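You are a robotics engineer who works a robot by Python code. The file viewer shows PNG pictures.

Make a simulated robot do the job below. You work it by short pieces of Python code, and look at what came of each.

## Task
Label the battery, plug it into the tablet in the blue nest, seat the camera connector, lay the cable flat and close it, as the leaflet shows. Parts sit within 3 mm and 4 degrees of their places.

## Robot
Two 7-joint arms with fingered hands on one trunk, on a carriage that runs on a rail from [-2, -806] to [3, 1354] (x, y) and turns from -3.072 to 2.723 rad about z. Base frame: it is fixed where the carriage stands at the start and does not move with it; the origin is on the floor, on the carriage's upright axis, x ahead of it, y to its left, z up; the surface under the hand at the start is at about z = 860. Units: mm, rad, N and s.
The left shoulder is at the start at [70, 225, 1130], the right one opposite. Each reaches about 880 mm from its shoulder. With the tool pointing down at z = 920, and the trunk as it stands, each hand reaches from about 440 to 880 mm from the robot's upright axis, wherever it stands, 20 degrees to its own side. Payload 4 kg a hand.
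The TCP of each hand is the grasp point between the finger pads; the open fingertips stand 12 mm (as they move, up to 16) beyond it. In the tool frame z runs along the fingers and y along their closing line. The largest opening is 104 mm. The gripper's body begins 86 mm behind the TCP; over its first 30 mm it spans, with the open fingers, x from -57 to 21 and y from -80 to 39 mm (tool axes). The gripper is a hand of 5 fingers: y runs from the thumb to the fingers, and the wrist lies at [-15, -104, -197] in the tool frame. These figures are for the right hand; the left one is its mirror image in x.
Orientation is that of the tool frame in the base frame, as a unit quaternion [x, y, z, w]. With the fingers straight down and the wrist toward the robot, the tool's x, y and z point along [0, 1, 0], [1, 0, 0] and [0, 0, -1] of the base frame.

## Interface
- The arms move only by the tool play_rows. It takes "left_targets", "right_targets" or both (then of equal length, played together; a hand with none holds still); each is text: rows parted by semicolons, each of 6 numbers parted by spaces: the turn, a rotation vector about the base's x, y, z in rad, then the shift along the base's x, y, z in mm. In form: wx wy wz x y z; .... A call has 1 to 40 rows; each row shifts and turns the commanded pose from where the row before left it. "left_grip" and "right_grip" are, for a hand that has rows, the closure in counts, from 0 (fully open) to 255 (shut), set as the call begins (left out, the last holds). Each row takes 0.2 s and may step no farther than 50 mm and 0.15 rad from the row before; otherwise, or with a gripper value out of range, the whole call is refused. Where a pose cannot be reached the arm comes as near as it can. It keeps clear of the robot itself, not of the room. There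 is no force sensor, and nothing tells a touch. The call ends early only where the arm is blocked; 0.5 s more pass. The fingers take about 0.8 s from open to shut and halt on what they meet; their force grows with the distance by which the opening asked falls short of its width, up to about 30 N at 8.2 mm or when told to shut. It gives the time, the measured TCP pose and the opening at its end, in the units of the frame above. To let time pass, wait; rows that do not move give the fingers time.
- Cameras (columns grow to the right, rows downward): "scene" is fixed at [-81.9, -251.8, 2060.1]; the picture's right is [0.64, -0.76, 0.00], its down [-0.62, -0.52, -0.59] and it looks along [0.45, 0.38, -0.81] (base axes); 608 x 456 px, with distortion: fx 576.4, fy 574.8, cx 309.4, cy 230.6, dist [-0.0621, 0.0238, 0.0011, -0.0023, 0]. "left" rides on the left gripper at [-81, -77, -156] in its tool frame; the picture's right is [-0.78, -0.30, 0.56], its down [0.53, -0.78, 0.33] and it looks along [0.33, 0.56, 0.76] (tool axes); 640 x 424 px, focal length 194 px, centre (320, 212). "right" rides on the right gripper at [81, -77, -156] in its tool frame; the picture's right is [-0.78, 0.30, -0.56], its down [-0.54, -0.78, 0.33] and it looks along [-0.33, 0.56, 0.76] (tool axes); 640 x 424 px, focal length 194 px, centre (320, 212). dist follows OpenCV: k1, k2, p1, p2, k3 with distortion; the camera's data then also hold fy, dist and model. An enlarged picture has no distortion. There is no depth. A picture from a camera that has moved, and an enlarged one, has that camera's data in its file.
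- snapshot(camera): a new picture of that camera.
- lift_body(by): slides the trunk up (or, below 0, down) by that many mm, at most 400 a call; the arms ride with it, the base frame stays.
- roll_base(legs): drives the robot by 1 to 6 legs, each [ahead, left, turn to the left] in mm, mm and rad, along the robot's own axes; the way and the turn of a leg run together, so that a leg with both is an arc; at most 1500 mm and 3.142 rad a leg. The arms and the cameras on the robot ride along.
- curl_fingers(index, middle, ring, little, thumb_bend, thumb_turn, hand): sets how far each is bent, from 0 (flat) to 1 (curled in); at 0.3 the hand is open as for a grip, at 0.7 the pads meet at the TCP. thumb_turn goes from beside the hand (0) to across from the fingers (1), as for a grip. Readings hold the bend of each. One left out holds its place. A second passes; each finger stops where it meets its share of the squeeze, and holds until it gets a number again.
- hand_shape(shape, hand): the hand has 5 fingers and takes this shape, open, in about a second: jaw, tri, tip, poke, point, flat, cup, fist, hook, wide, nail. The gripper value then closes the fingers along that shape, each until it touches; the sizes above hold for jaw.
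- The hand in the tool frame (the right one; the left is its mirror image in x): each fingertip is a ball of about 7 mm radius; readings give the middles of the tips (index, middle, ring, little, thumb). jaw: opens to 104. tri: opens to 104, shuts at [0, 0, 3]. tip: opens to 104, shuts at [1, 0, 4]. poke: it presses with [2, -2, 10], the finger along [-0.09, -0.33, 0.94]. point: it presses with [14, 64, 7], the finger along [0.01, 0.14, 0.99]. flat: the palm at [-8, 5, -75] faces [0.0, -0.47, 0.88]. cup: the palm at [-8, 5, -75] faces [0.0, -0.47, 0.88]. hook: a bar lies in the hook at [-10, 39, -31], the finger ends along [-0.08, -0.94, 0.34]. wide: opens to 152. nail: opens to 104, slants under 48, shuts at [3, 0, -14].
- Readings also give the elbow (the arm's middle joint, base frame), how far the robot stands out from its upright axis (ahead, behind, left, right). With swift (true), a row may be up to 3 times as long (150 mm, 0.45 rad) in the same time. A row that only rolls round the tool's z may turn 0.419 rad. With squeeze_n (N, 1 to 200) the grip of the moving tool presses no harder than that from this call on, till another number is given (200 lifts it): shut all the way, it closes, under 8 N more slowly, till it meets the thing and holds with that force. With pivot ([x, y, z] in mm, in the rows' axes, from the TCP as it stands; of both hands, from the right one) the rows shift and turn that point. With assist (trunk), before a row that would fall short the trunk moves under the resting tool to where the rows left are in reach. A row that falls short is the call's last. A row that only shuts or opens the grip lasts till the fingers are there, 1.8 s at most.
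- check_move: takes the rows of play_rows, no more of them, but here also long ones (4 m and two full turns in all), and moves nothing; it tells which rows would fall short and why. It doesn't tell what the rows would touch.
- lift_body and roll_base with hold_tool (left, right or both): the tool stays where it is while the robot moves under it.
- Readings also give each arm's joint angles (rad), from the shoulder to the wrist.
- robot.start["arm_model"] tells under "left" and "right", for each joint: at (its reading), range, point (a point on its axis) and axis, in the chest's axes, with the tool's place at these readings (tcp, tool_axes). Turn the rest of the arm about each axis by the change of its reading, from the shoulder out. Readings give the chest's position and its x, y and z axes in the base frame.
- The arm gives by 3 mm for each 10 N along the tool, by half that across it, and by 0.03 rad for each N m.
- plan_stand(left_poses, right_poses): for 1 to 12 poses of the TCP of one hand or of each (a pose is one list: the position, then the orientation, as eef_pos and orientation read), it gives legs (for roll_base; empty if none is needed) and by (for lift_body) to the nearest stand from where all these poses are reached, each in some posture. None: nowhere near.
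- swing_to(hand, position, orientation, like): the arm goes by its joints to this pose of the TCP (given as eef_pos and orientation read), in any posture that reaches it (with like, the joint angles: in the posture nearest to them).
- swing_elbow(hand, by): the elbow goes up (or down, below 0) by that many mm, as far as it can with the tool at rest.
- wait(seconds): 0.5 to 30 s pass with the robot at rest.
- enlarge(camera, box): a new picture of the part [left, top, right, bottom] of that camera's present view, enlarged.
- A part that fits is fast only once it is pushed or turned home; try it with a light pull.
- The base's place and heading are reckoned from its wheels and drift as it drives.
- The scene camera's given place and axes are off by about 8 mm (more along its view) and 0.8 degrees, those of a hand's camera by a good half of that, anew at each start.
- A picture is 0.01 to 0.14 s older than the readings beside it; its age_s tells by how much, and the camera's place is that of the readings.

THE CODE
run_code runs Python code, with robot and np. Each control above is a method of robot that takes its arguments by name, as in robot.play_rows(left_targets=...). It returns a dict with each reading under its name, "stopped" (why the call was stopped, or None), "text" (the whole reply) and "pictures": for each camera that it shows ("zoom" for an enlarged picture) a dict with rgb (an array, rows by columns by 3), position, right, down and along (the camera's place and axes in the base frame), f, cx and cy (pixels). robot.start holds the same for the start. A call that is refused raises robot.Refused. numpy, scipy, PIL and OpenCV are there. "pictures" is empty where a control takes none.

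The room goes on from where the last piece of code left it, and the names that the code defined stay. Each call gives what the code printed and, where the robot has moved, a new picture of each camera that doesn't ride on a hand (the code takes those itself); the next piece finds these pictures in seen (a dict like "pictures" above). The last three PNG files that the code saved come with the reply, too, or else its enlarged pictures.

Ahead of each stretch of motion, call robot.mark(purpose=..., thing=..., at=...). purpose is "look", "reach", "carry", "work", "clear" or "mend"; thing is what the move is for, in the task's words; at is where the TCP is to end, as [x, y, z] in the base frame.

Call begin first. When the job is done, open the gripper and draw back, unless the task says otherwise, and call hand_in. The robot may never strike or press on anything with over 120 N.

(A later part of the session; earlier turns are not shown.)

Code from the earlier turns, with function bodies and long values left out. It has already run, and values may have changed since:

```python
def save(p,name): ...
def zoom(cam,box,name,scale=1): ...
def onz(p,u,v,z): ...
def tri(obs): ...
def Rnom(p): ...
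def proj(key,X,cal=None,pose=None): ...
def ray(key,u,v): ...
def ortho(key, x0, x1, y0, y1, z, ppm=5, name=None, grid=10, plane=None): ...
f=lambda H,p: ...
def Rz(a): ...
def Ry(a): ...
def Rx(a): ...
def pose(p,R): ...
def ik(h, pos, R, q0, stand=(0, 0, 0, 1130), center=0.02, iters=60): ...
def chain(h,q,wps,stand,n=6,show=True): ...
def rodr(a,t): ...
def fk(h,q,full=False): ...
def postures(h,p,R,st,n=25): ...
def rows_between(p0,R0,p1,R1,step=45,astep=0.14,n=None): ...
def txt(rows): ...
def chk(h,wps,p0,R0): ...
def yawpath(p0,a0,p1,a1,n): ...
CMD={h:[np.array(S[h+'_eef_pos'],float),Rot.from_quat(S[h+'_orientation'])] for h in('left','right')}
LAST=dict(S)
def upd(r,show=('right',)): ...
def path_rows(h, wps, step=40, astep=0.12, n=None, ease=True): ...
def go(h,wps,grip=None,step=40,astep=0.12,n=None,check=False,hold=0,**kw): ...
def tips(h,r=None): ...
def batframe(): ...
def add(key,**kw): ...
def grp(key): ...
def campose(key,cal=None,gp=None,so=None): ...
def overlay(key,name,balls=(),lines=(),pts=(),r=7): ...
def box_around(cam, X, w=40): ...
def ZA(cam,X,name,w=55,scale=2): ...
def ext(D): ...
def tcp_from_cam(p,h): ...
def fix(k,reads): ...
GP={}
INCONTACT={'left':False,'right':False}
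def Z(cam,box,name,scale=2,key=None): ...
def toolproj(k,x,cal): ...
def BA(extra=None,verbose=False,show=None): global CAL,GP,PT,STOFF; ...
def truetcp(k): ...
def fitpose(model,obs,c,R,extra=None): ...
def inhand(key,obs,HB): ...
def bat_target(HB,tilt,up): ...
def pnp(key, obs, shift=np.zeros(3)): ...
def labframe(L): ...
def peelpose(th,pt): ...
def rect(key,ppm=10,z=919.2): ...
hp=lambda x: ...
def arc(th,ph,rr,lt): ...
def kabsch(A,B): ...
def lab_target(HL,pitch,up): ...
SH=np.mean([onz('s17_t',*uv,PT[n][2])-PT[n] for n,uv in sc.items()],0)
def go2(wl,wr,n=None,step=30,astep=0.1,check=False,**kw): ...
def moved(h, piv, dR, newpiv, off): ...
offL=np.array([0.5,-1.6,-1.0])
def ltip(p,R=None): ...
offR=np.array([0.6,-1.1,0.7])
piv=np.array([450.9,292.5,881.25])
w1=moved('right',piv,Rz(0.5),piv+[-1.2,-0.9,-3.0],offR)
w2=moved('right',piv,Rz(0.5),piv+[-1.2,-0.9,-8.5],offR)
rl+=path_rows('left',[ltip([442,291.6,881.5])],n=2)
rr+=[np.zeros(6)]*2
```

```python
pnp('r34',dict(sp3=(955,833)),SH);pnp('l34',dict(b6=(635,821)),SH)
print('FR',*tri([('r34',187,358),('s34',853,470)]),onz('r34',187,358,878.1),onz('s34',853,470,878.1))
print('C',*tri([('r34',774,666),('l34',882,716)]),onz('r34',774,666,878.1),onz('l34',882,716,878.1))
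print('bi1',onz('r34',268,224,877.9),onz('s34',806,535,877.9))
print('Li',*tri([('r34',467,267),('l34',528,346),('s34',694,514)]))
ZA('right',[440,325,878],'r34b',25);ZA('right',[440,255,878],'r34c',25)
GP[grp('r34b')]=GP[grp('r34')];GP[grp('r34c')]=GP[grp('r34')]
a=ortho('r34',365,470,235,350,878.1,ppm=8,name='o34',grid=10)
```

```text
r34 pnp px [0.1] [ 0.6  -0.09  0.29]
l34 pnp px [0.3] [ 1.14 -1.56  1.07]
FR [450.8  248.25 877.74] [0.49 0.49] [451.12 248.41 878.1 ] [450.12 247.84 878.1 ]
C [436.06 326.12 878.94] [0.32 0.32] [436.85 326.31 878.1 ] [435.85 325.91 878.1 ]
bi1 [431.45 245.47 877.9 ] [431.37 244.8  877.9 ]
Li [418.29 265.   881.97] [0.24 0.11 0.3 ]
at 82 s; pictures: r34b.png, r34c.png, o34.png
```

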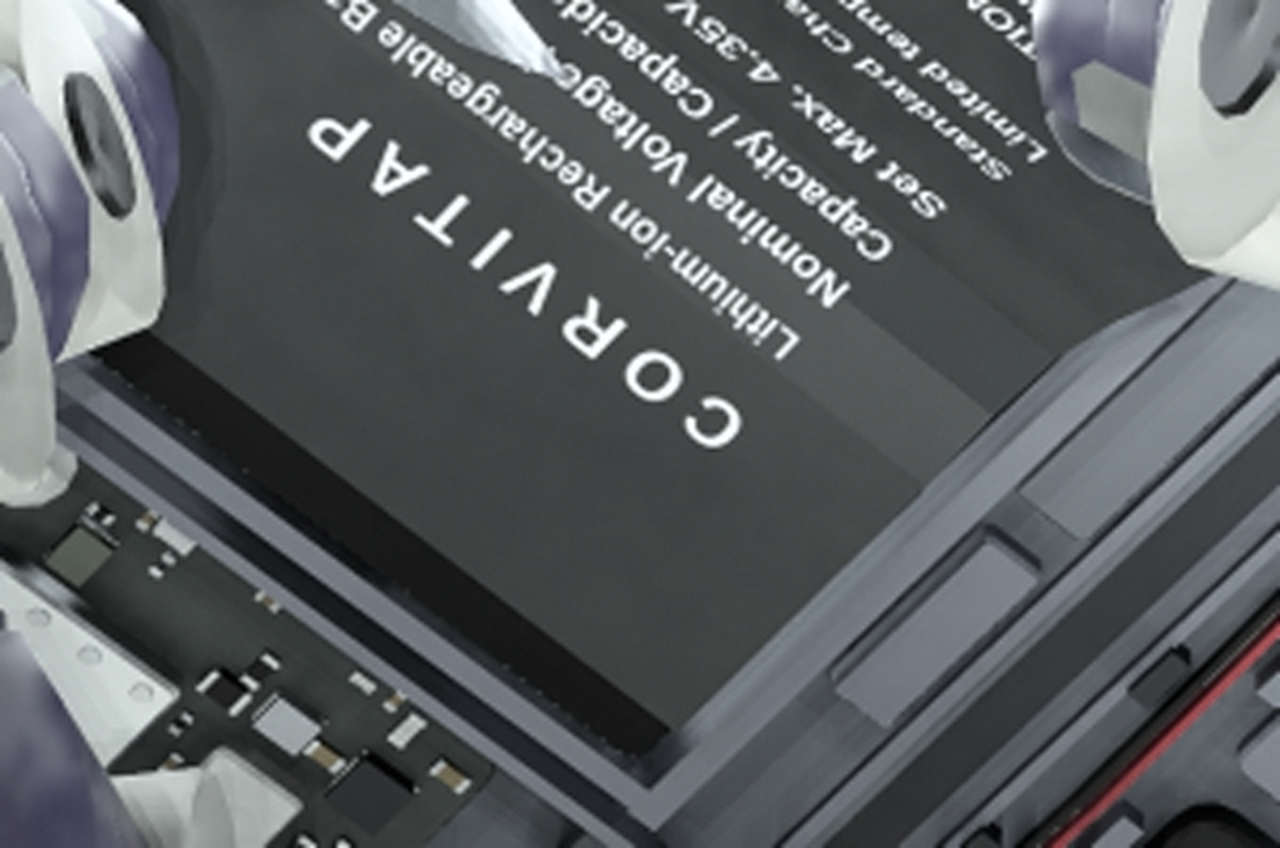

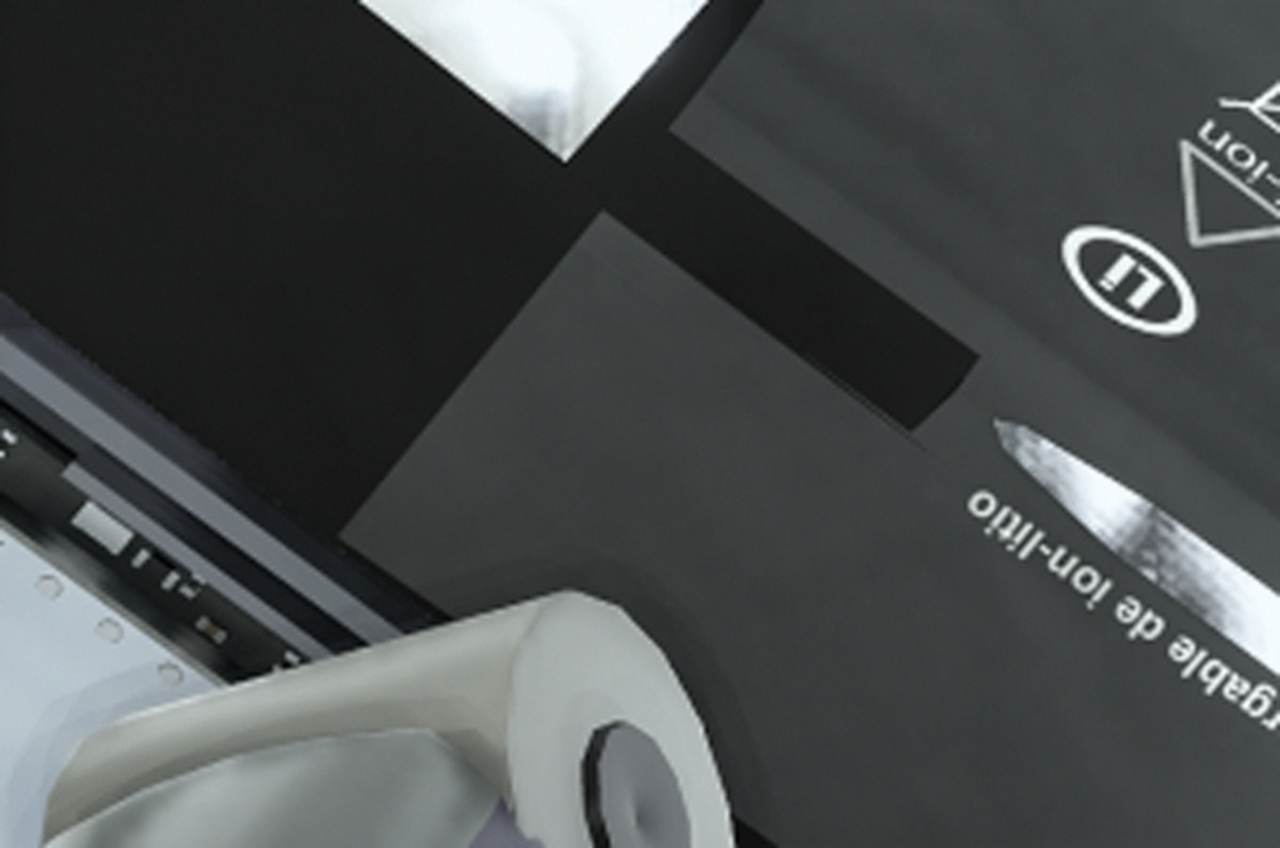

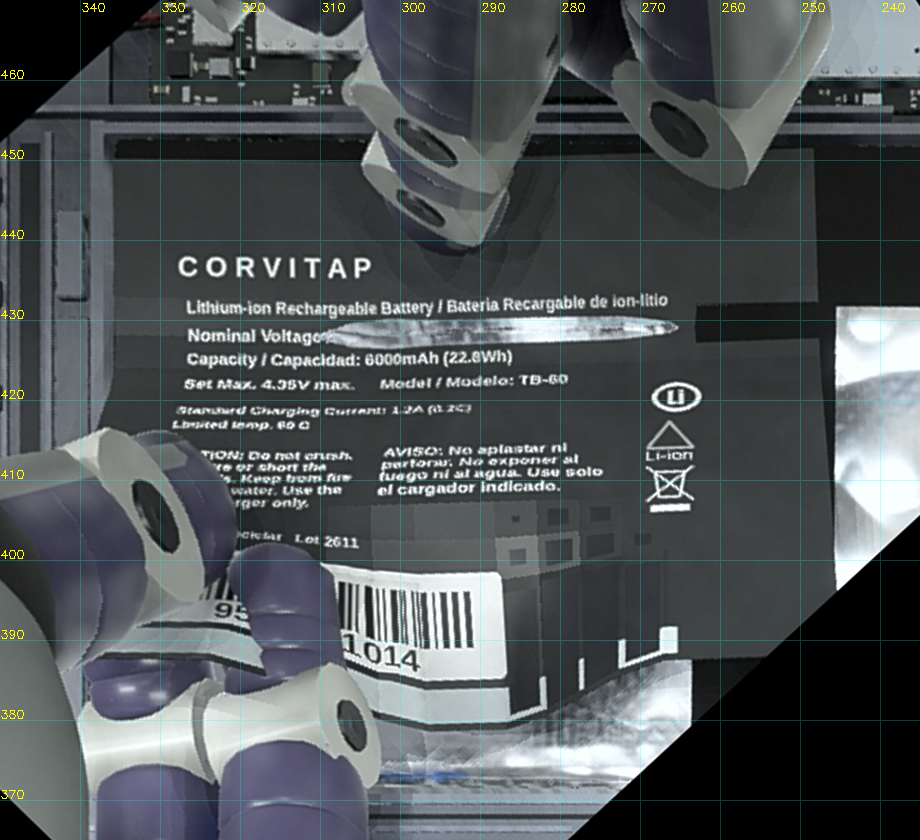

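```python
robot.mark(purpose='clear',thing='label',at=[335,320,935])
r=upd(robot.curl_fingers(thumb_bend=0.55,hand='right'))
p,R=CMD['right']
r=go('right',[(p+[-14,0,1.5],R),(p+[-34,0,8],R),(p+[-55,0,37],R)],step=14)
INCONTACT['right']=False
print(tips('left')[0],tips('right'))
ZA('right',[410,292,880],'r35',70);ZA('left',[410,292,880],'l35',70);ZA('scene',[415,285,885],'s35',55)
```

```text
right t 83.6 pos [389.  319.1 900.1] err [-0.72 -1.44  1.83] rerr deg [-0.09 -0.13  0.21] gap 19.5 
  q [ 1.57 -0.04 -1.64  1.92 -1.77  1.7   1.86] bend [0.69, 0.71, 1.0, 1.0, 0.59, 1.0] 
  tips [[6.8, 8.0, 3.8], [-8.9, 4.8, 4.3], [-24.9, -3.8, -65.6], [-36.7, -5.8, -70.4], [-2.2, -25.6, 4.0]]
right t 86.5 pos [335.1 318.1 937.5] err [ 0.38 -2.44  2.23] rerr deg [-0.09 -0.13  0.21] gap 21.8 
  q [ 1.66 -0.1  -1.58  2.04 -1.63  1.73  2.03] bend [0.69, 0.71, 1.0, 1.0, 0.57, 1.0] 
  tips [[6.8, 8.0, 3.8], [-9.3, 3.3, 3.5], [-24.9, -3.8, -65.6], [-36.7, -5.8, -70.4], [-4.4, -27.4, 4.4]]
[440.9  291.64 886.  ] [[333.53 310.06 929.91]
 [334.87 326.71 931.54]
 [285.02 344.39 979.19]
 [281.57 356.44 982.24]
 [355.51 326.68 954.81]]
at 86 s; pictures: scene, r35.png, l35.png, s35.png
```

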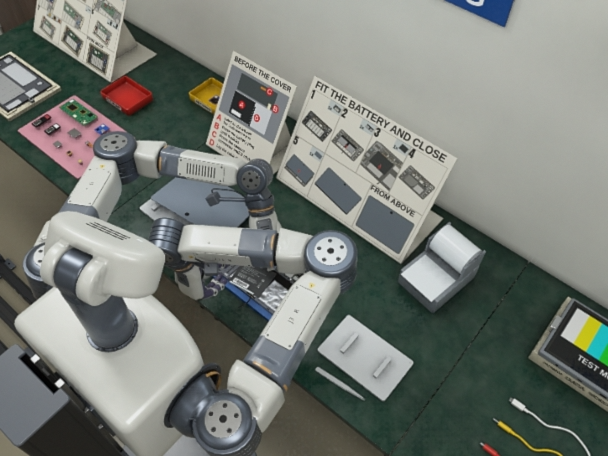

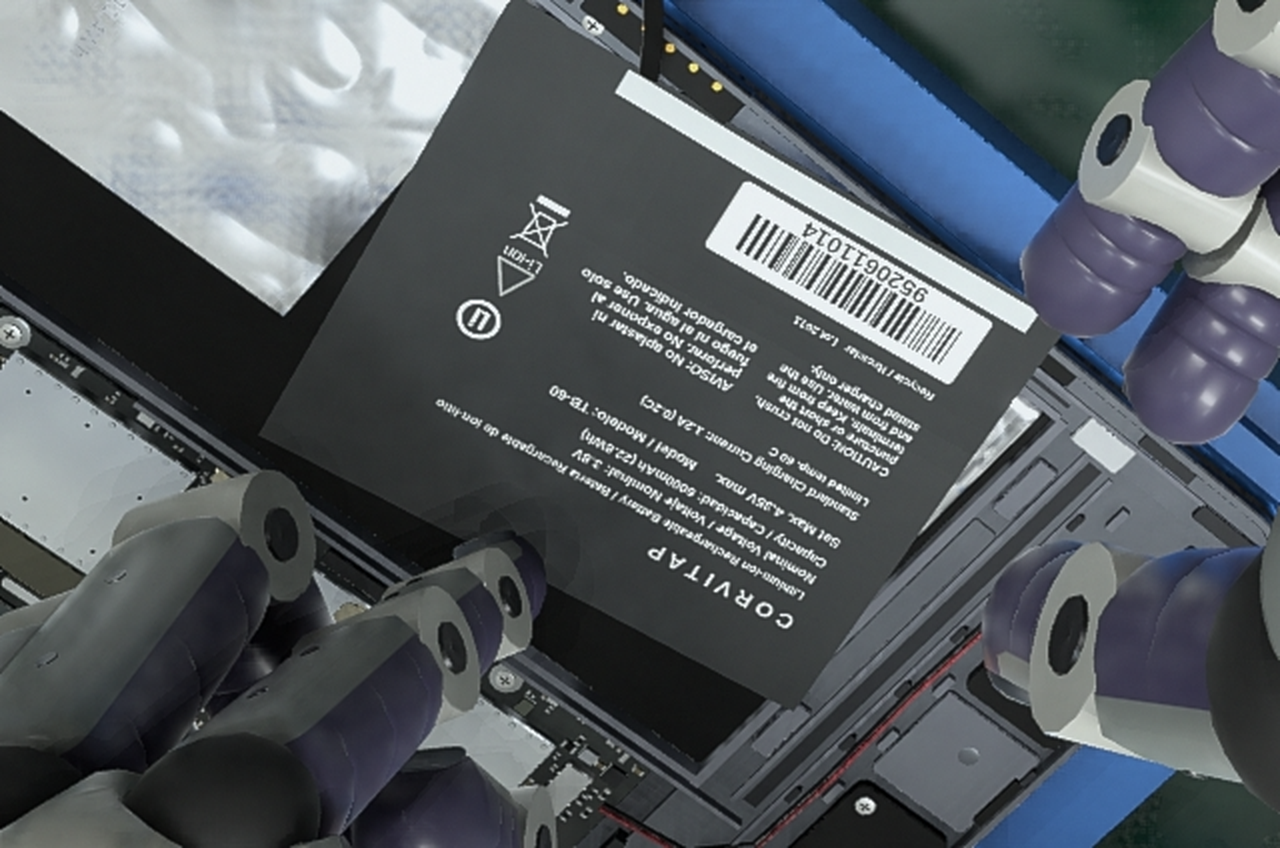

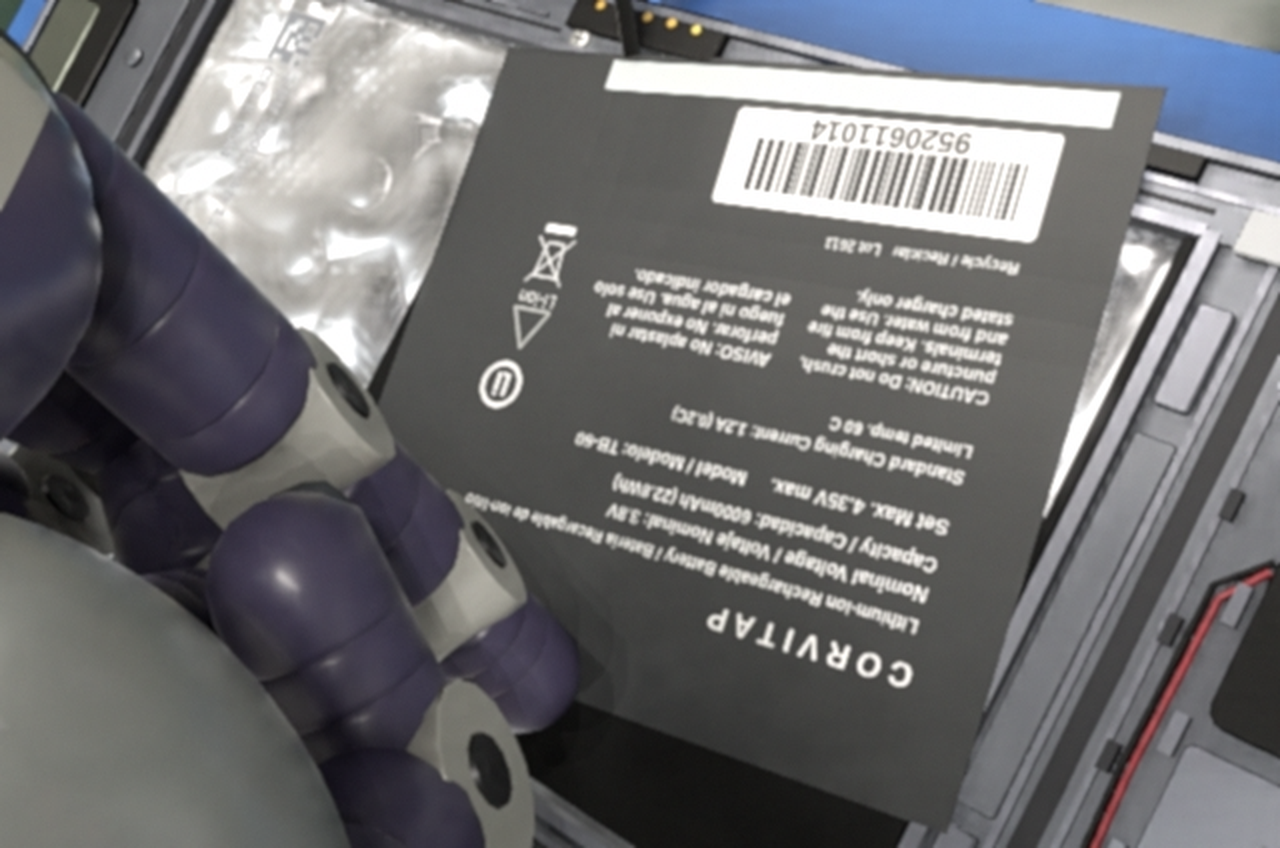

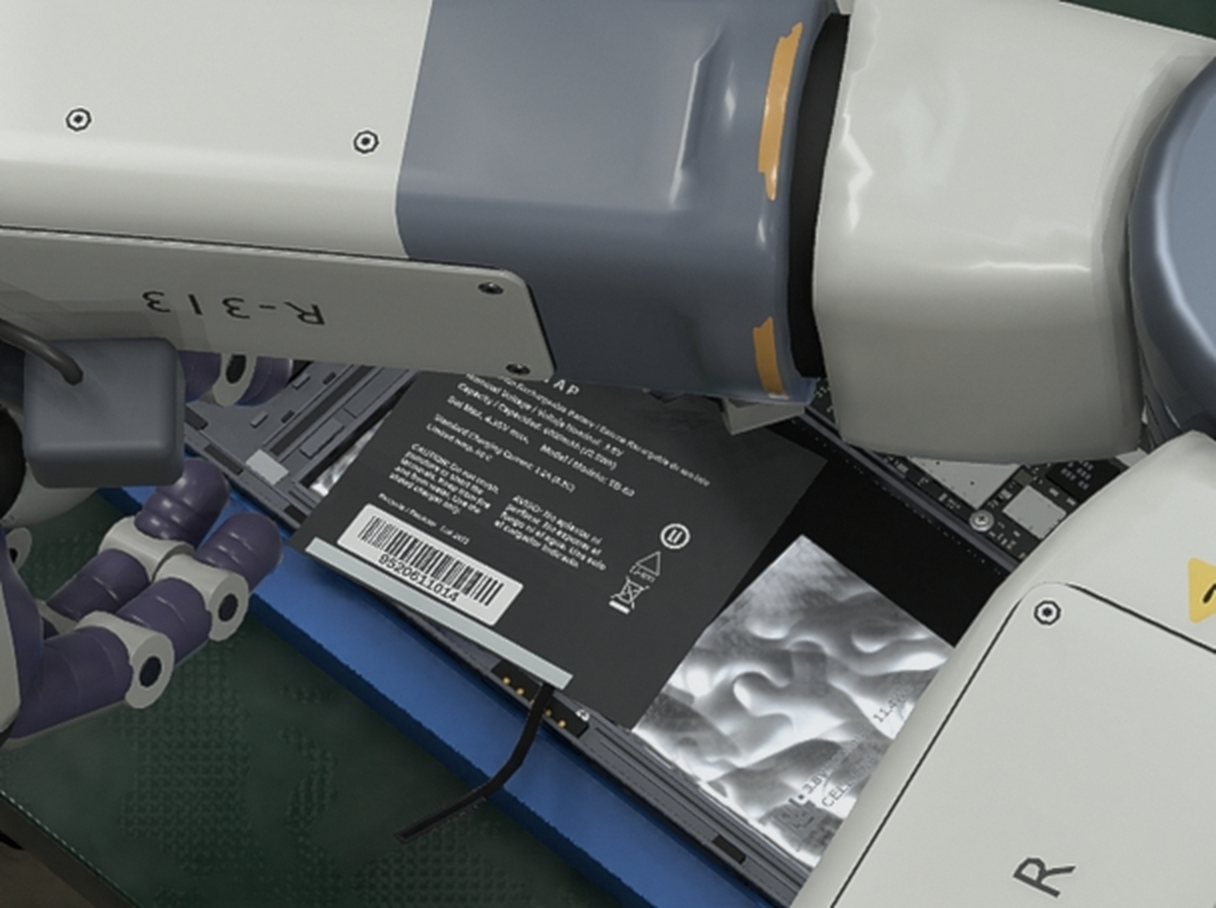

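```python
pnp('r35',dict(sp3=(865,805),b6=(505,680),b3=(12,331)),SH)
O=dict(FR=[('r35',260,435),('s35',827,461)],FL=[('r35',797,707),('l35',944,830)],NL=[('l35',1166,88),('s35',286,546)],NR=[('l35',510,48),('s35',630,728)],
 Li=[('r35',478,319),('l35',500,384),('s35',675,536)],C=[('r35',785,620),('l35',900,674)],stR=[('r35',627,69),('l35',612,60),('s35',566,688)],stL=[('r35',1038,311),('l35',1120,92),('s35',305,551)])
XX={}
for n,o in O.items():
    x,e=tri(o);XX[n]=x;print(n,x,e)
print('contacts',tri([('r35',592,25),('l35',579,38),('s35',583,714)]))
a=ortho('r35',350,470,230,350,878.1,ppm=8,name='o35',grid=10)
```

```text
r35 pnp px [1.9 2.6 0.4] [ 0.41 -0.22  0.05]
FR [448.53 253.93 877.74] [0.18 0.18]
FL [432.92 341.08 877.36] [0.67 0.67]
NL [356.32 327.97 878.64] [0.84 0.84]
NR [371.4  241.81 877.95] [0.63 0.63]
Li [412.8  266.32 877.47] [0.63 0.97 0.35]
C [421.82 329.95 877.59] [0.95 0.95]
stR [369.56 258.66 878.11] [0.34 1.16 0.82]
stL [358.26 323.56 879.06] [0.79 1.19 0.41]
contacts (array([367.7 , 251.59, 877.87]), array([0.6 , 1.03, 0.44]))
at 86 s; pictures: o35.png
```

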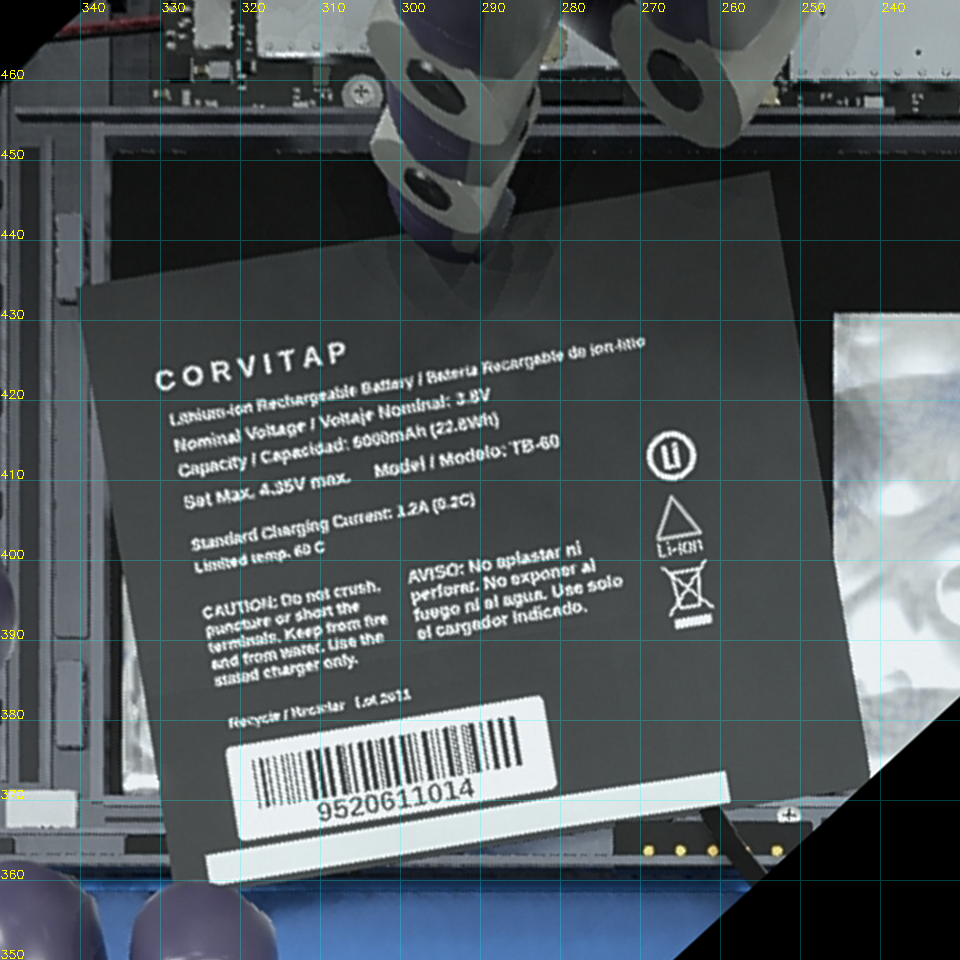

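```python
robot.mark(purpose='mend',thing='label',at=[355,314,885])
TI=np.array([6.8,8.0,3.8]);TM=np.array([-9.3,3.3,3.5])
p,R=CMD['right']
Rn=Rx(-5.5)*R
print(Rn.apply(TM-TI))
offR=np.array([0.3,-1.8,1.3])
def rtip(x,R,T=None):
    T=TI if T is None else T
    return (np.array(x,float)-R.apply(T)-offR,R)
wr=[rtip([340,306.5,895],Rn),rtip([344,306.5,880.2],Rn)]
wl=[ltip([442,291.6,890]),ltip([440,290,902])]
r=go2(wl,wr,n=5)
INCONTACT['left']=False
print(tips('right')[:2])
ZA('right',[365,310,880],'r36',40);ZA('left',[365,310,880],'l36',40);ZA('scene',[365,300,880],'s36',35)
```

```text
[ 1.4  16.72  0.05]
left t 88.7 pos [441.5 291.5 905.8] err [-0.06  0.61 -0.2 ] rerr deg [-0.25 -0.04 -0.17] gap 0.0 
  q [ 1.44  0.61 -1.48  1.74  2.05 -1.31 -1.14] bend [0.71, 0.93, 0.95, 0.96, 1.0, 1.0] 
  tips [[-2.3, -0.2, 3.0], [8.8, -3.7, -47.2], [25.7, -7.6, -54.6], [36.5, -8.2, -60.8], [-5.0, -3.2, -41.1]]
right t 88.7 pos [345.3 315.1 887.2] err [-0.02 -1.91  1.5 ] rerr deg [-0.18 -0.13 -0.13] gap 21.7 
  q [ 1.54 -0.14 -1.69  1.95 -1.74  1.77  1.99] bend [0.69, 0.71, 1.0, 1.0, 0.58, 1.0] 
  tips [[6.8, 8.0, 3.8], [-9.3, 3.3, 3.5], [-24.9, -3.8, -65.6], [-36.7, -5.8, -70.4], [-4.1, -27.1, 2.4]]
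[[343.68 306.37 880.43]
 [345.12 323.08 880.43]]
at 89 s; pictures: scene, r36.png, l36.png, s36.png
```

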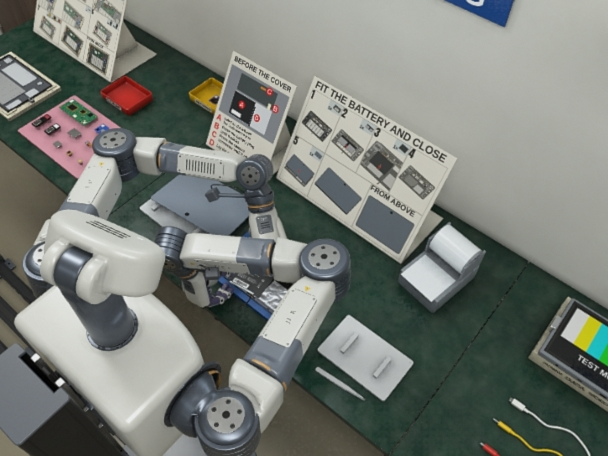

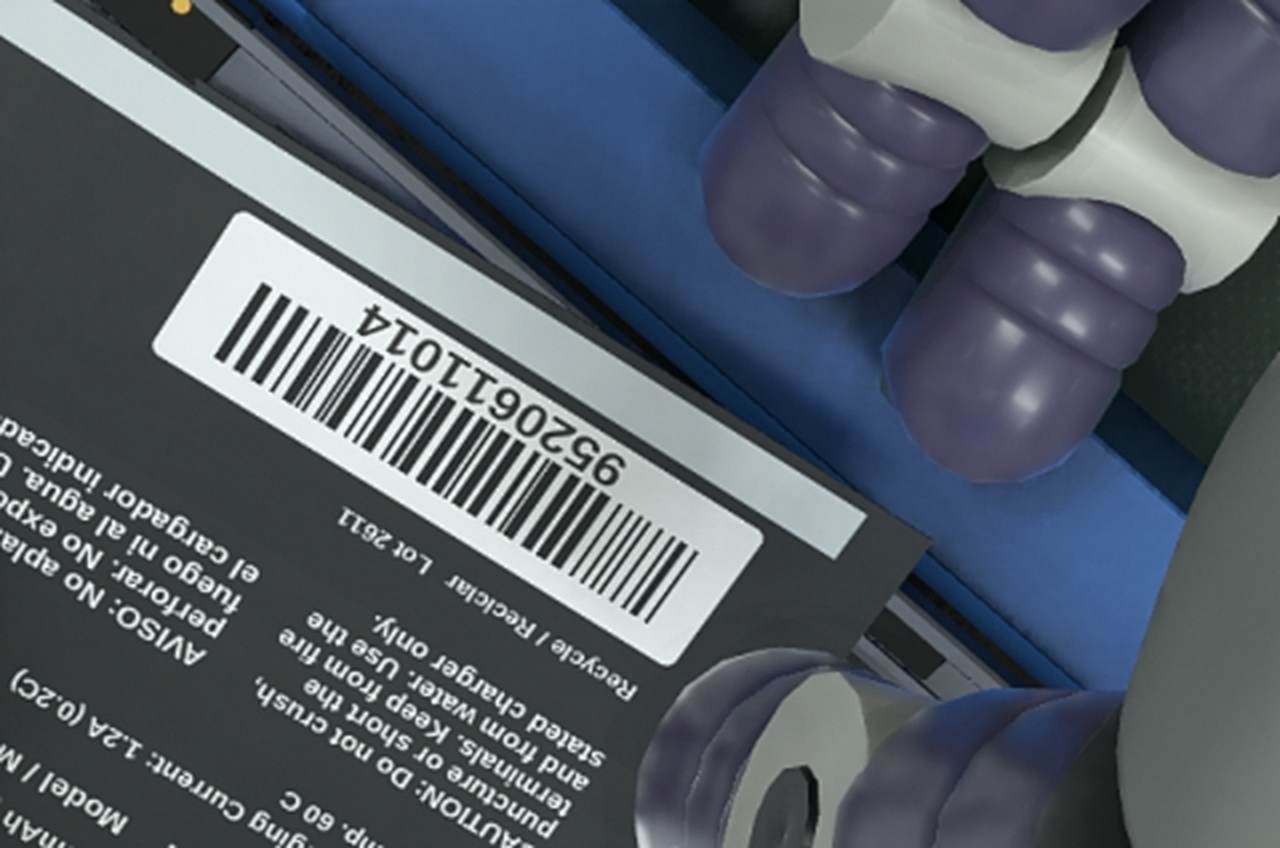

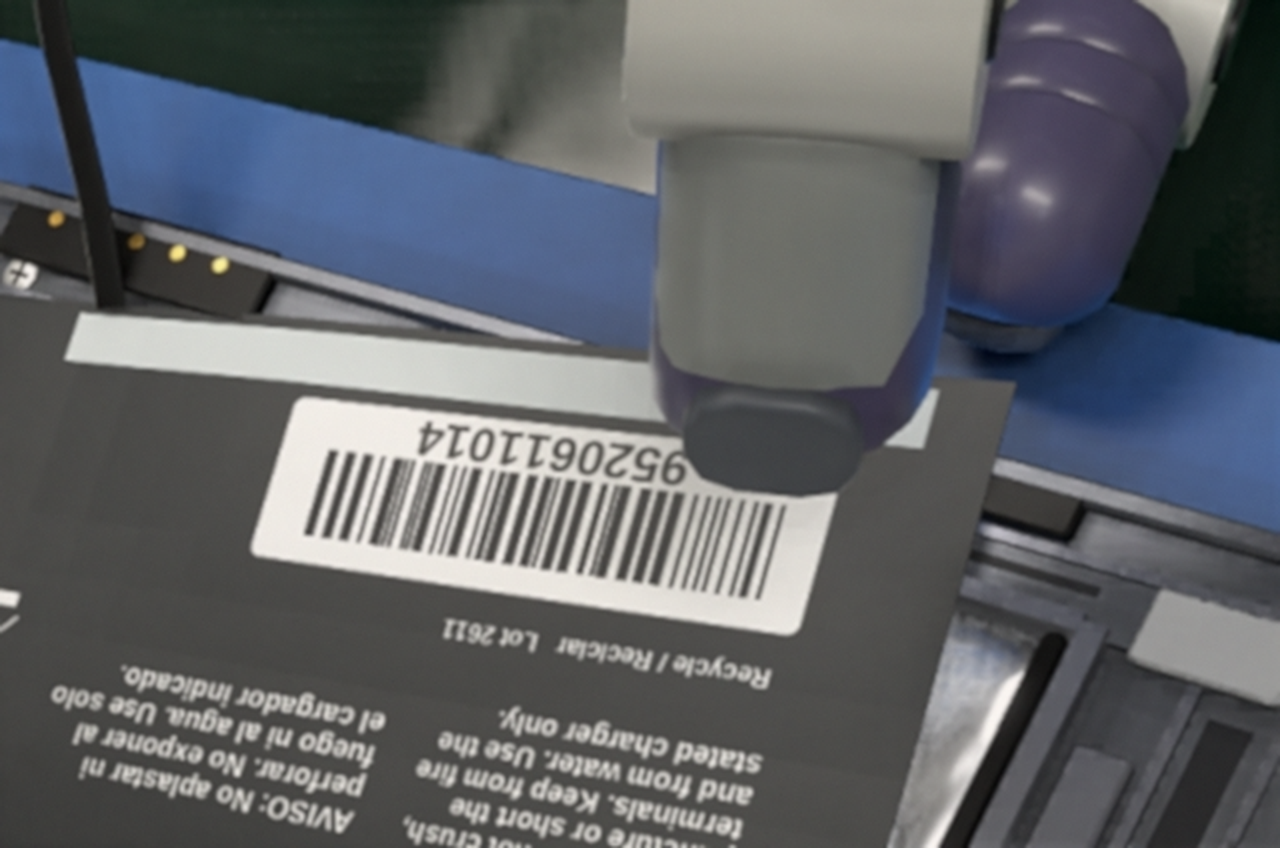

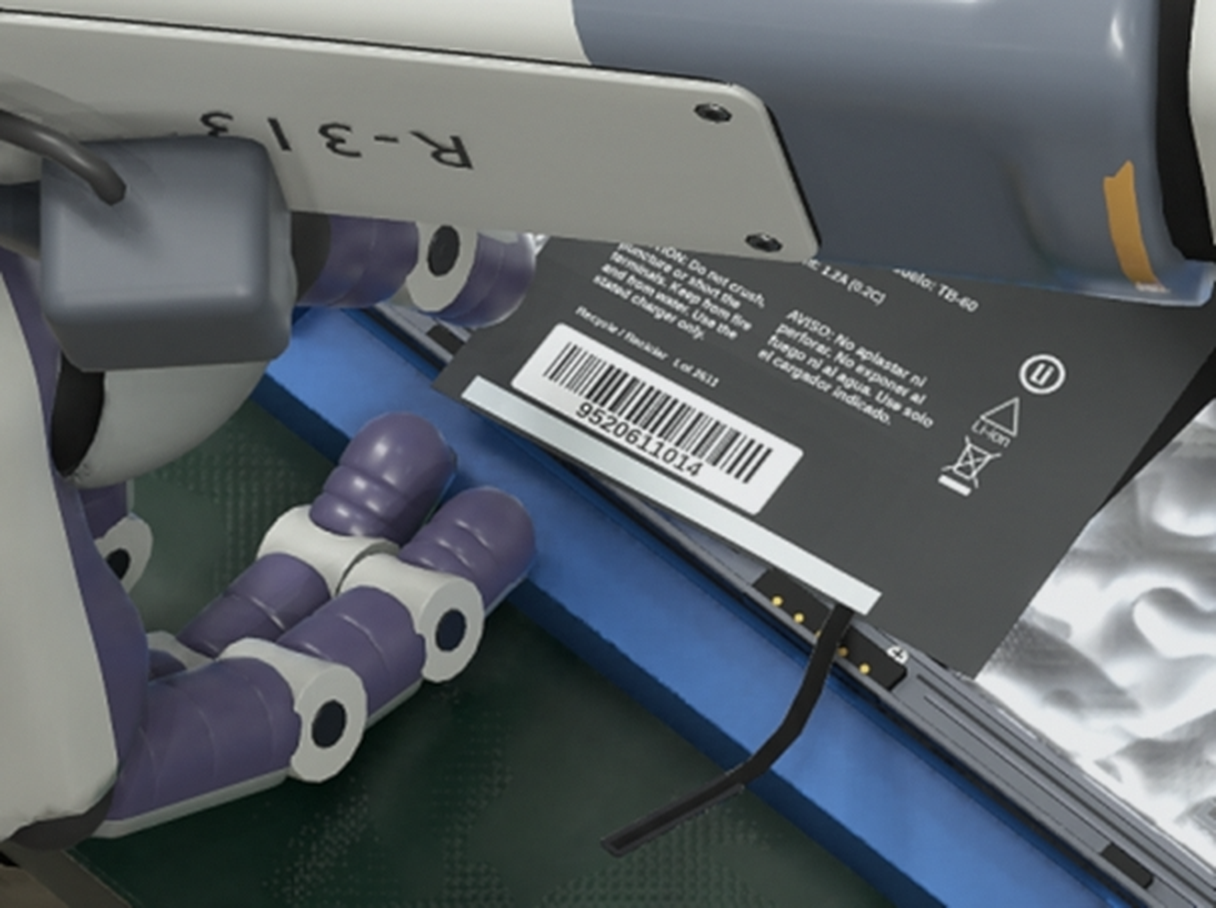

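```python
print('NL',*tri([('r36',933,540),('l36',1014,381),('s36',432,384)]))
print('stL',*tri([('r36',868,515),('l36',939,390),('s36',473,376)]))
print('Li',onz('s36',1042,373,878.1),onz('s35',675,536,878.1))
r=go('right',[rtip([352.3,307.3,880.0],Rn)],n=4)
print(tips('right')[:2])
ZA('right',[365,310,880],'r37',40);ZA('left',[400,292,880],'l37',70);ZA('scene',[365,300,880],'s37',35)
```

```text
NL [356.49 328.29 879.86] [0.26 1.33 1.21]
stL [359.   324.25 880.78] [0.93 1.86 2.48]
Li [412.95 266.12 878.1 ] [412.89 265.97 878.1 ]
right t 89.6 pos [352.5 315.3 886.8] err [-1.12 -2.51  1.3 ] rerr deg [-0.06  0.02  0.18] gap 21.7 
  q [ 1.54 -0.13 -1.69  1.94 -1.74  1.76  1.96] bend [0.69, 0.71, 1.0, 1.0, 0.58, 1.0] 
  tips [[6.8, 8.0, 3.8], [-8.8, 2.9, 2.9], [-24.9, -3.8, -65.6], [-36.7, -5.8, -70.4], [-4.1, -27.1, 2.4]]
[[350.91 306.58 880.01]
 [352.1  322.95 880.84]]
at 90 s; pictures: scene, r37.png, l37.png, s37.png
```

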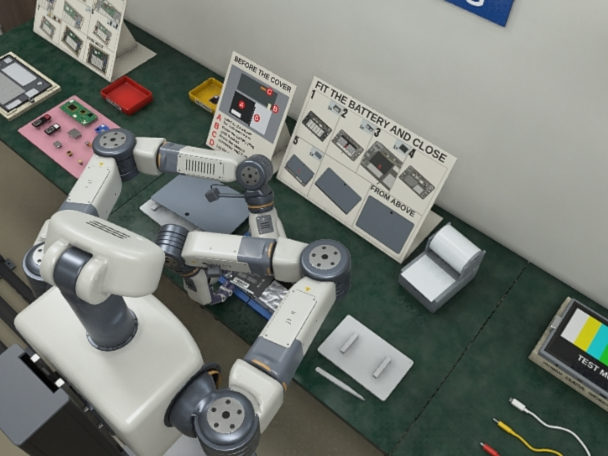

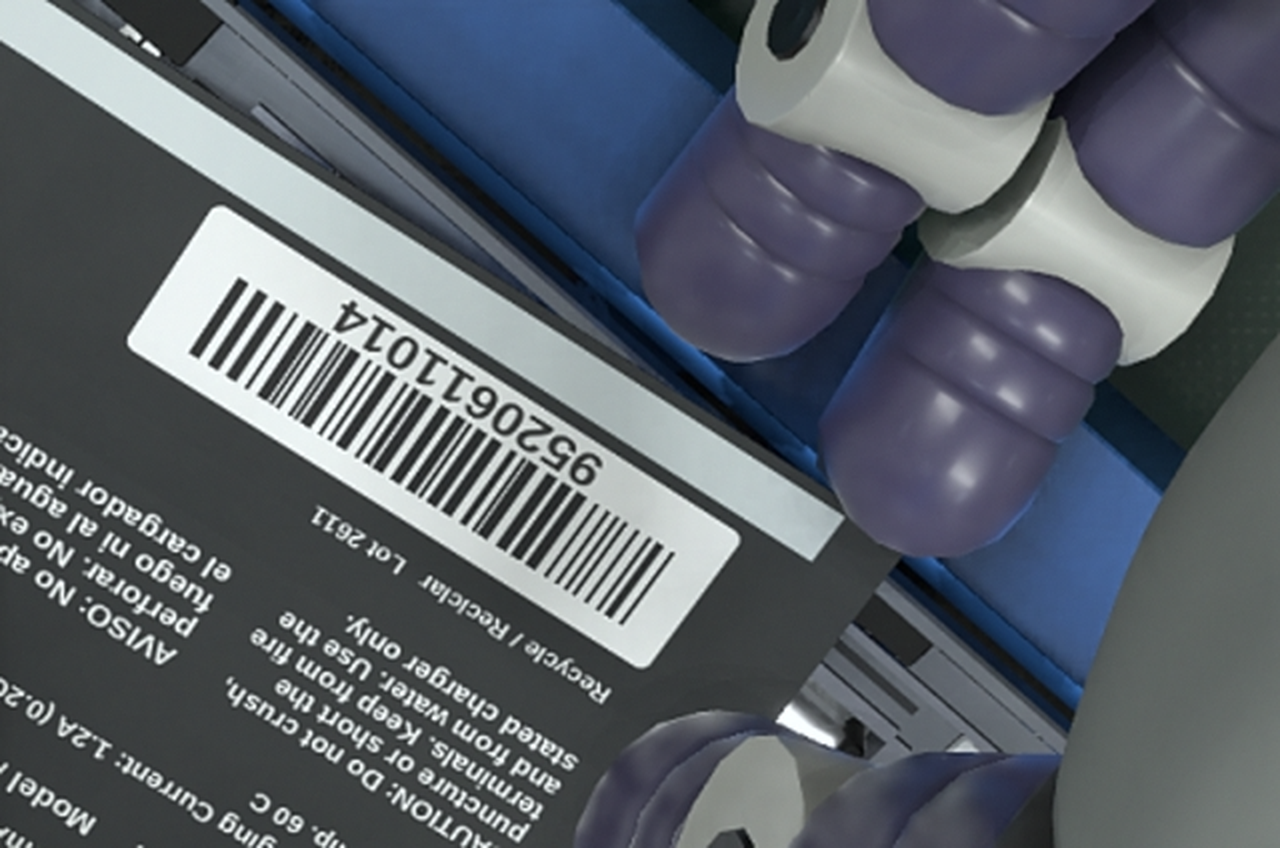

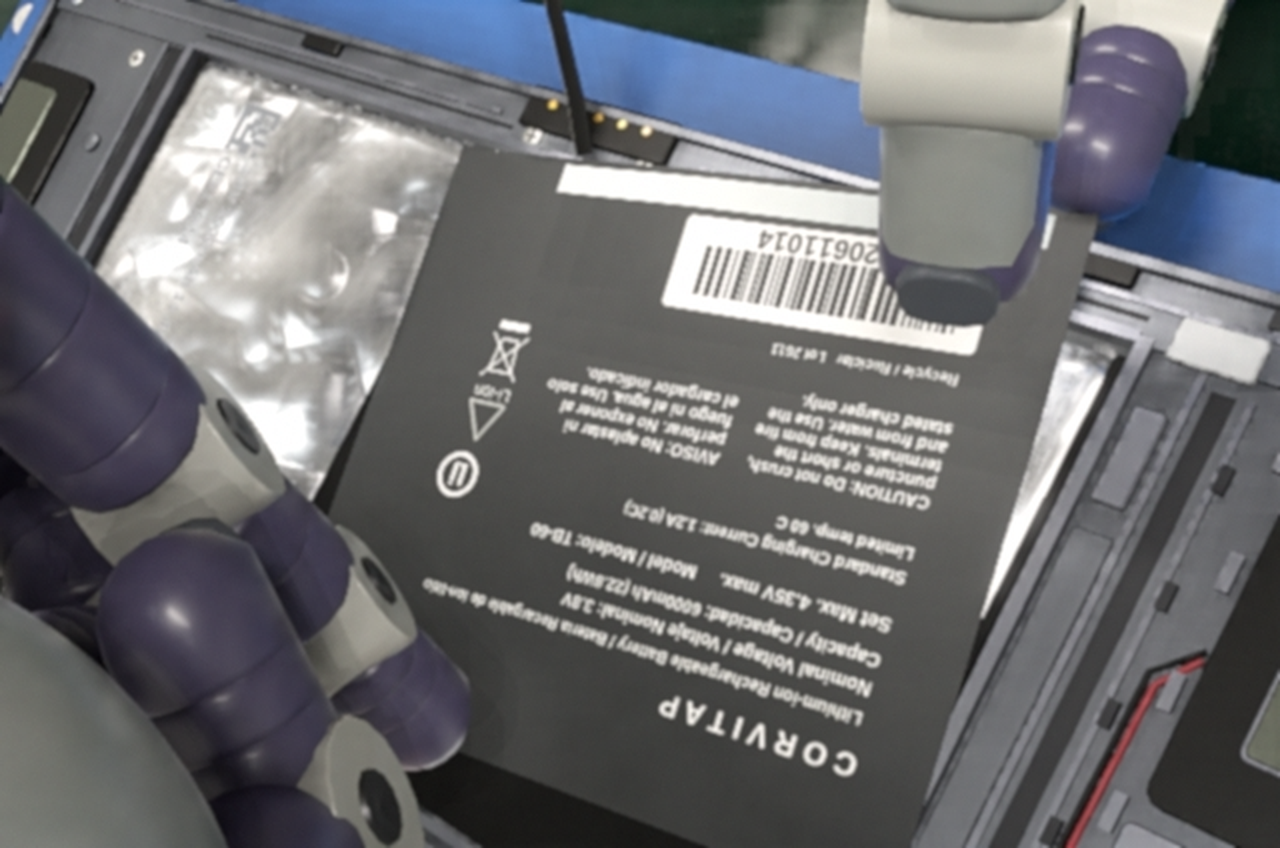

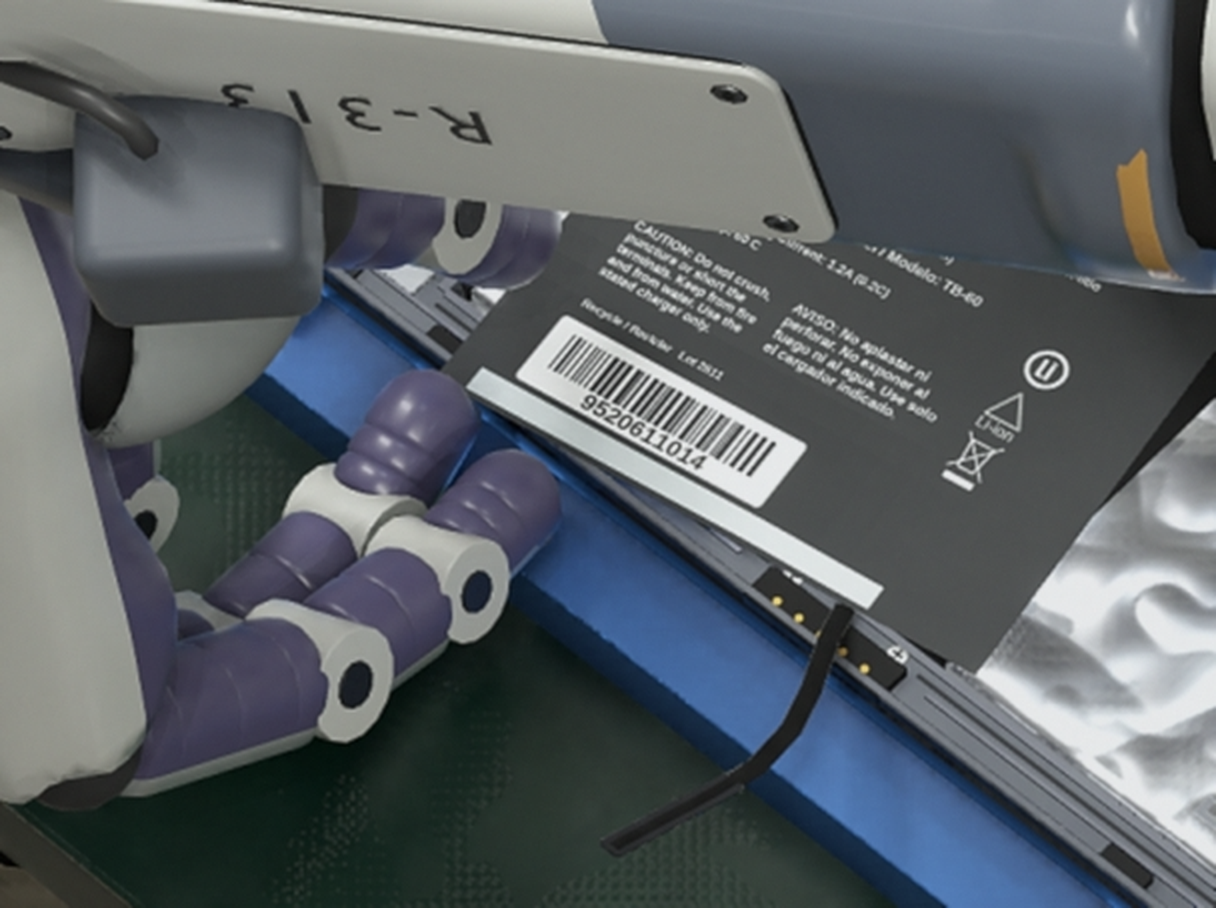

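```python
for k,pts in dict(s36=dict(Li=(1042,373),stL=(473,376),stR=(872,613),bcL=(563,324),bcR=(752,514)),s37=dict(Li=(1046,370),stL=(480,367),stR=(874,608),bcL=(567,316),bcR=(755,507))).items():
    print(k,{n:onz(k,*v,878.3)[:2].round(2) for n,v in pts.items()})
ZA('right',[405,292,880],'r37b',70)
a=ortho('r37b',350,470,230,350,878.1,ppm=8,name='o37',grid=10)
ZA('left',[360,325,880],'l37z',18)
print(LAST['text'])
```

```text
s36 {'Li': array([412.86, 266.03]), 'stL': array([362.36, 324.75]), 'stR': array([370.31, 258.14]), 'bcL': array([376.27, 321.18]), 'bcR': array([371.09, 280.92])}
s37 {'Li': array([413.57, 265.94]), 'stL': array([364.  , 325.02]), 'stR': array([371.05, 258.46]), 'bcL': array([377.55, 321.65]), 'bcR': array([372.15, 281.36])}
time_s: 89.6
left_eef_pos: [441.1, 291.4, 906.0]
left_orientation: [0.953, -0.302, 0.001, 0.002]
left_finger_gap: 0.0
left_shape: poke
left_bend: [0.71, 0.93, 0.95, 0.96, 1.0, 1.0]
left_fingertips: [[-2.3, -0.2, 3.0], [8.8, -3.7, -47.2], [25.7, -7.6, -54.6], [36.5, -8.2, -60.8], [-5.0, -3.2, -41.1]]
left_joint angles: [1.436, 0.614, -1.475, 1.74, 2.046, -1.306, -1.14]
left_elbow: [353.9, 645.2, 1093.4]
right_eef_pos: [352.5, 315.3, 886.8]
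right_orientation: [0.699, -0.575, 0.354, -0.235]
right_finger_gap: 21.7
right_shape: fingers
right_bend: [0.69, 0.71, 1.0, 1.0, 0.58, 1.0]
right_fingertips: [[6.8, 8.0, 3.8], [-8.8, 2.9, 2.9], [-24.9, -3.8, -65.6], [-36.7, -5.8, -70.4], [-4.1, -27.1, 2.4]]
right_joint angles: [1.545, -0.134, -1.688, 1.936, -1.738, 1.765, 1.962]
right_elbow: [402.6, 81.0, 1120.6]
right joints allow a turn about the tool's z of: [1.571, -0.698]
trunk travel left (down, up): [-624.0, 316.0]
robot x, y, heading: [2.8, 242.2, 0.005]
stands out: [575.0, 228.0, 1335.0, 1267.0]
chest position: [-0.3, 240.5, 1129.9]
chest axes: [[1.0, 0.0056, 0.0006], [-0.0056, 1.0, 0.0001], [-0.0006, -0.0001, 1.0]]
at 90 s; pictures: r37b.png, o37.png, l37z.png
```

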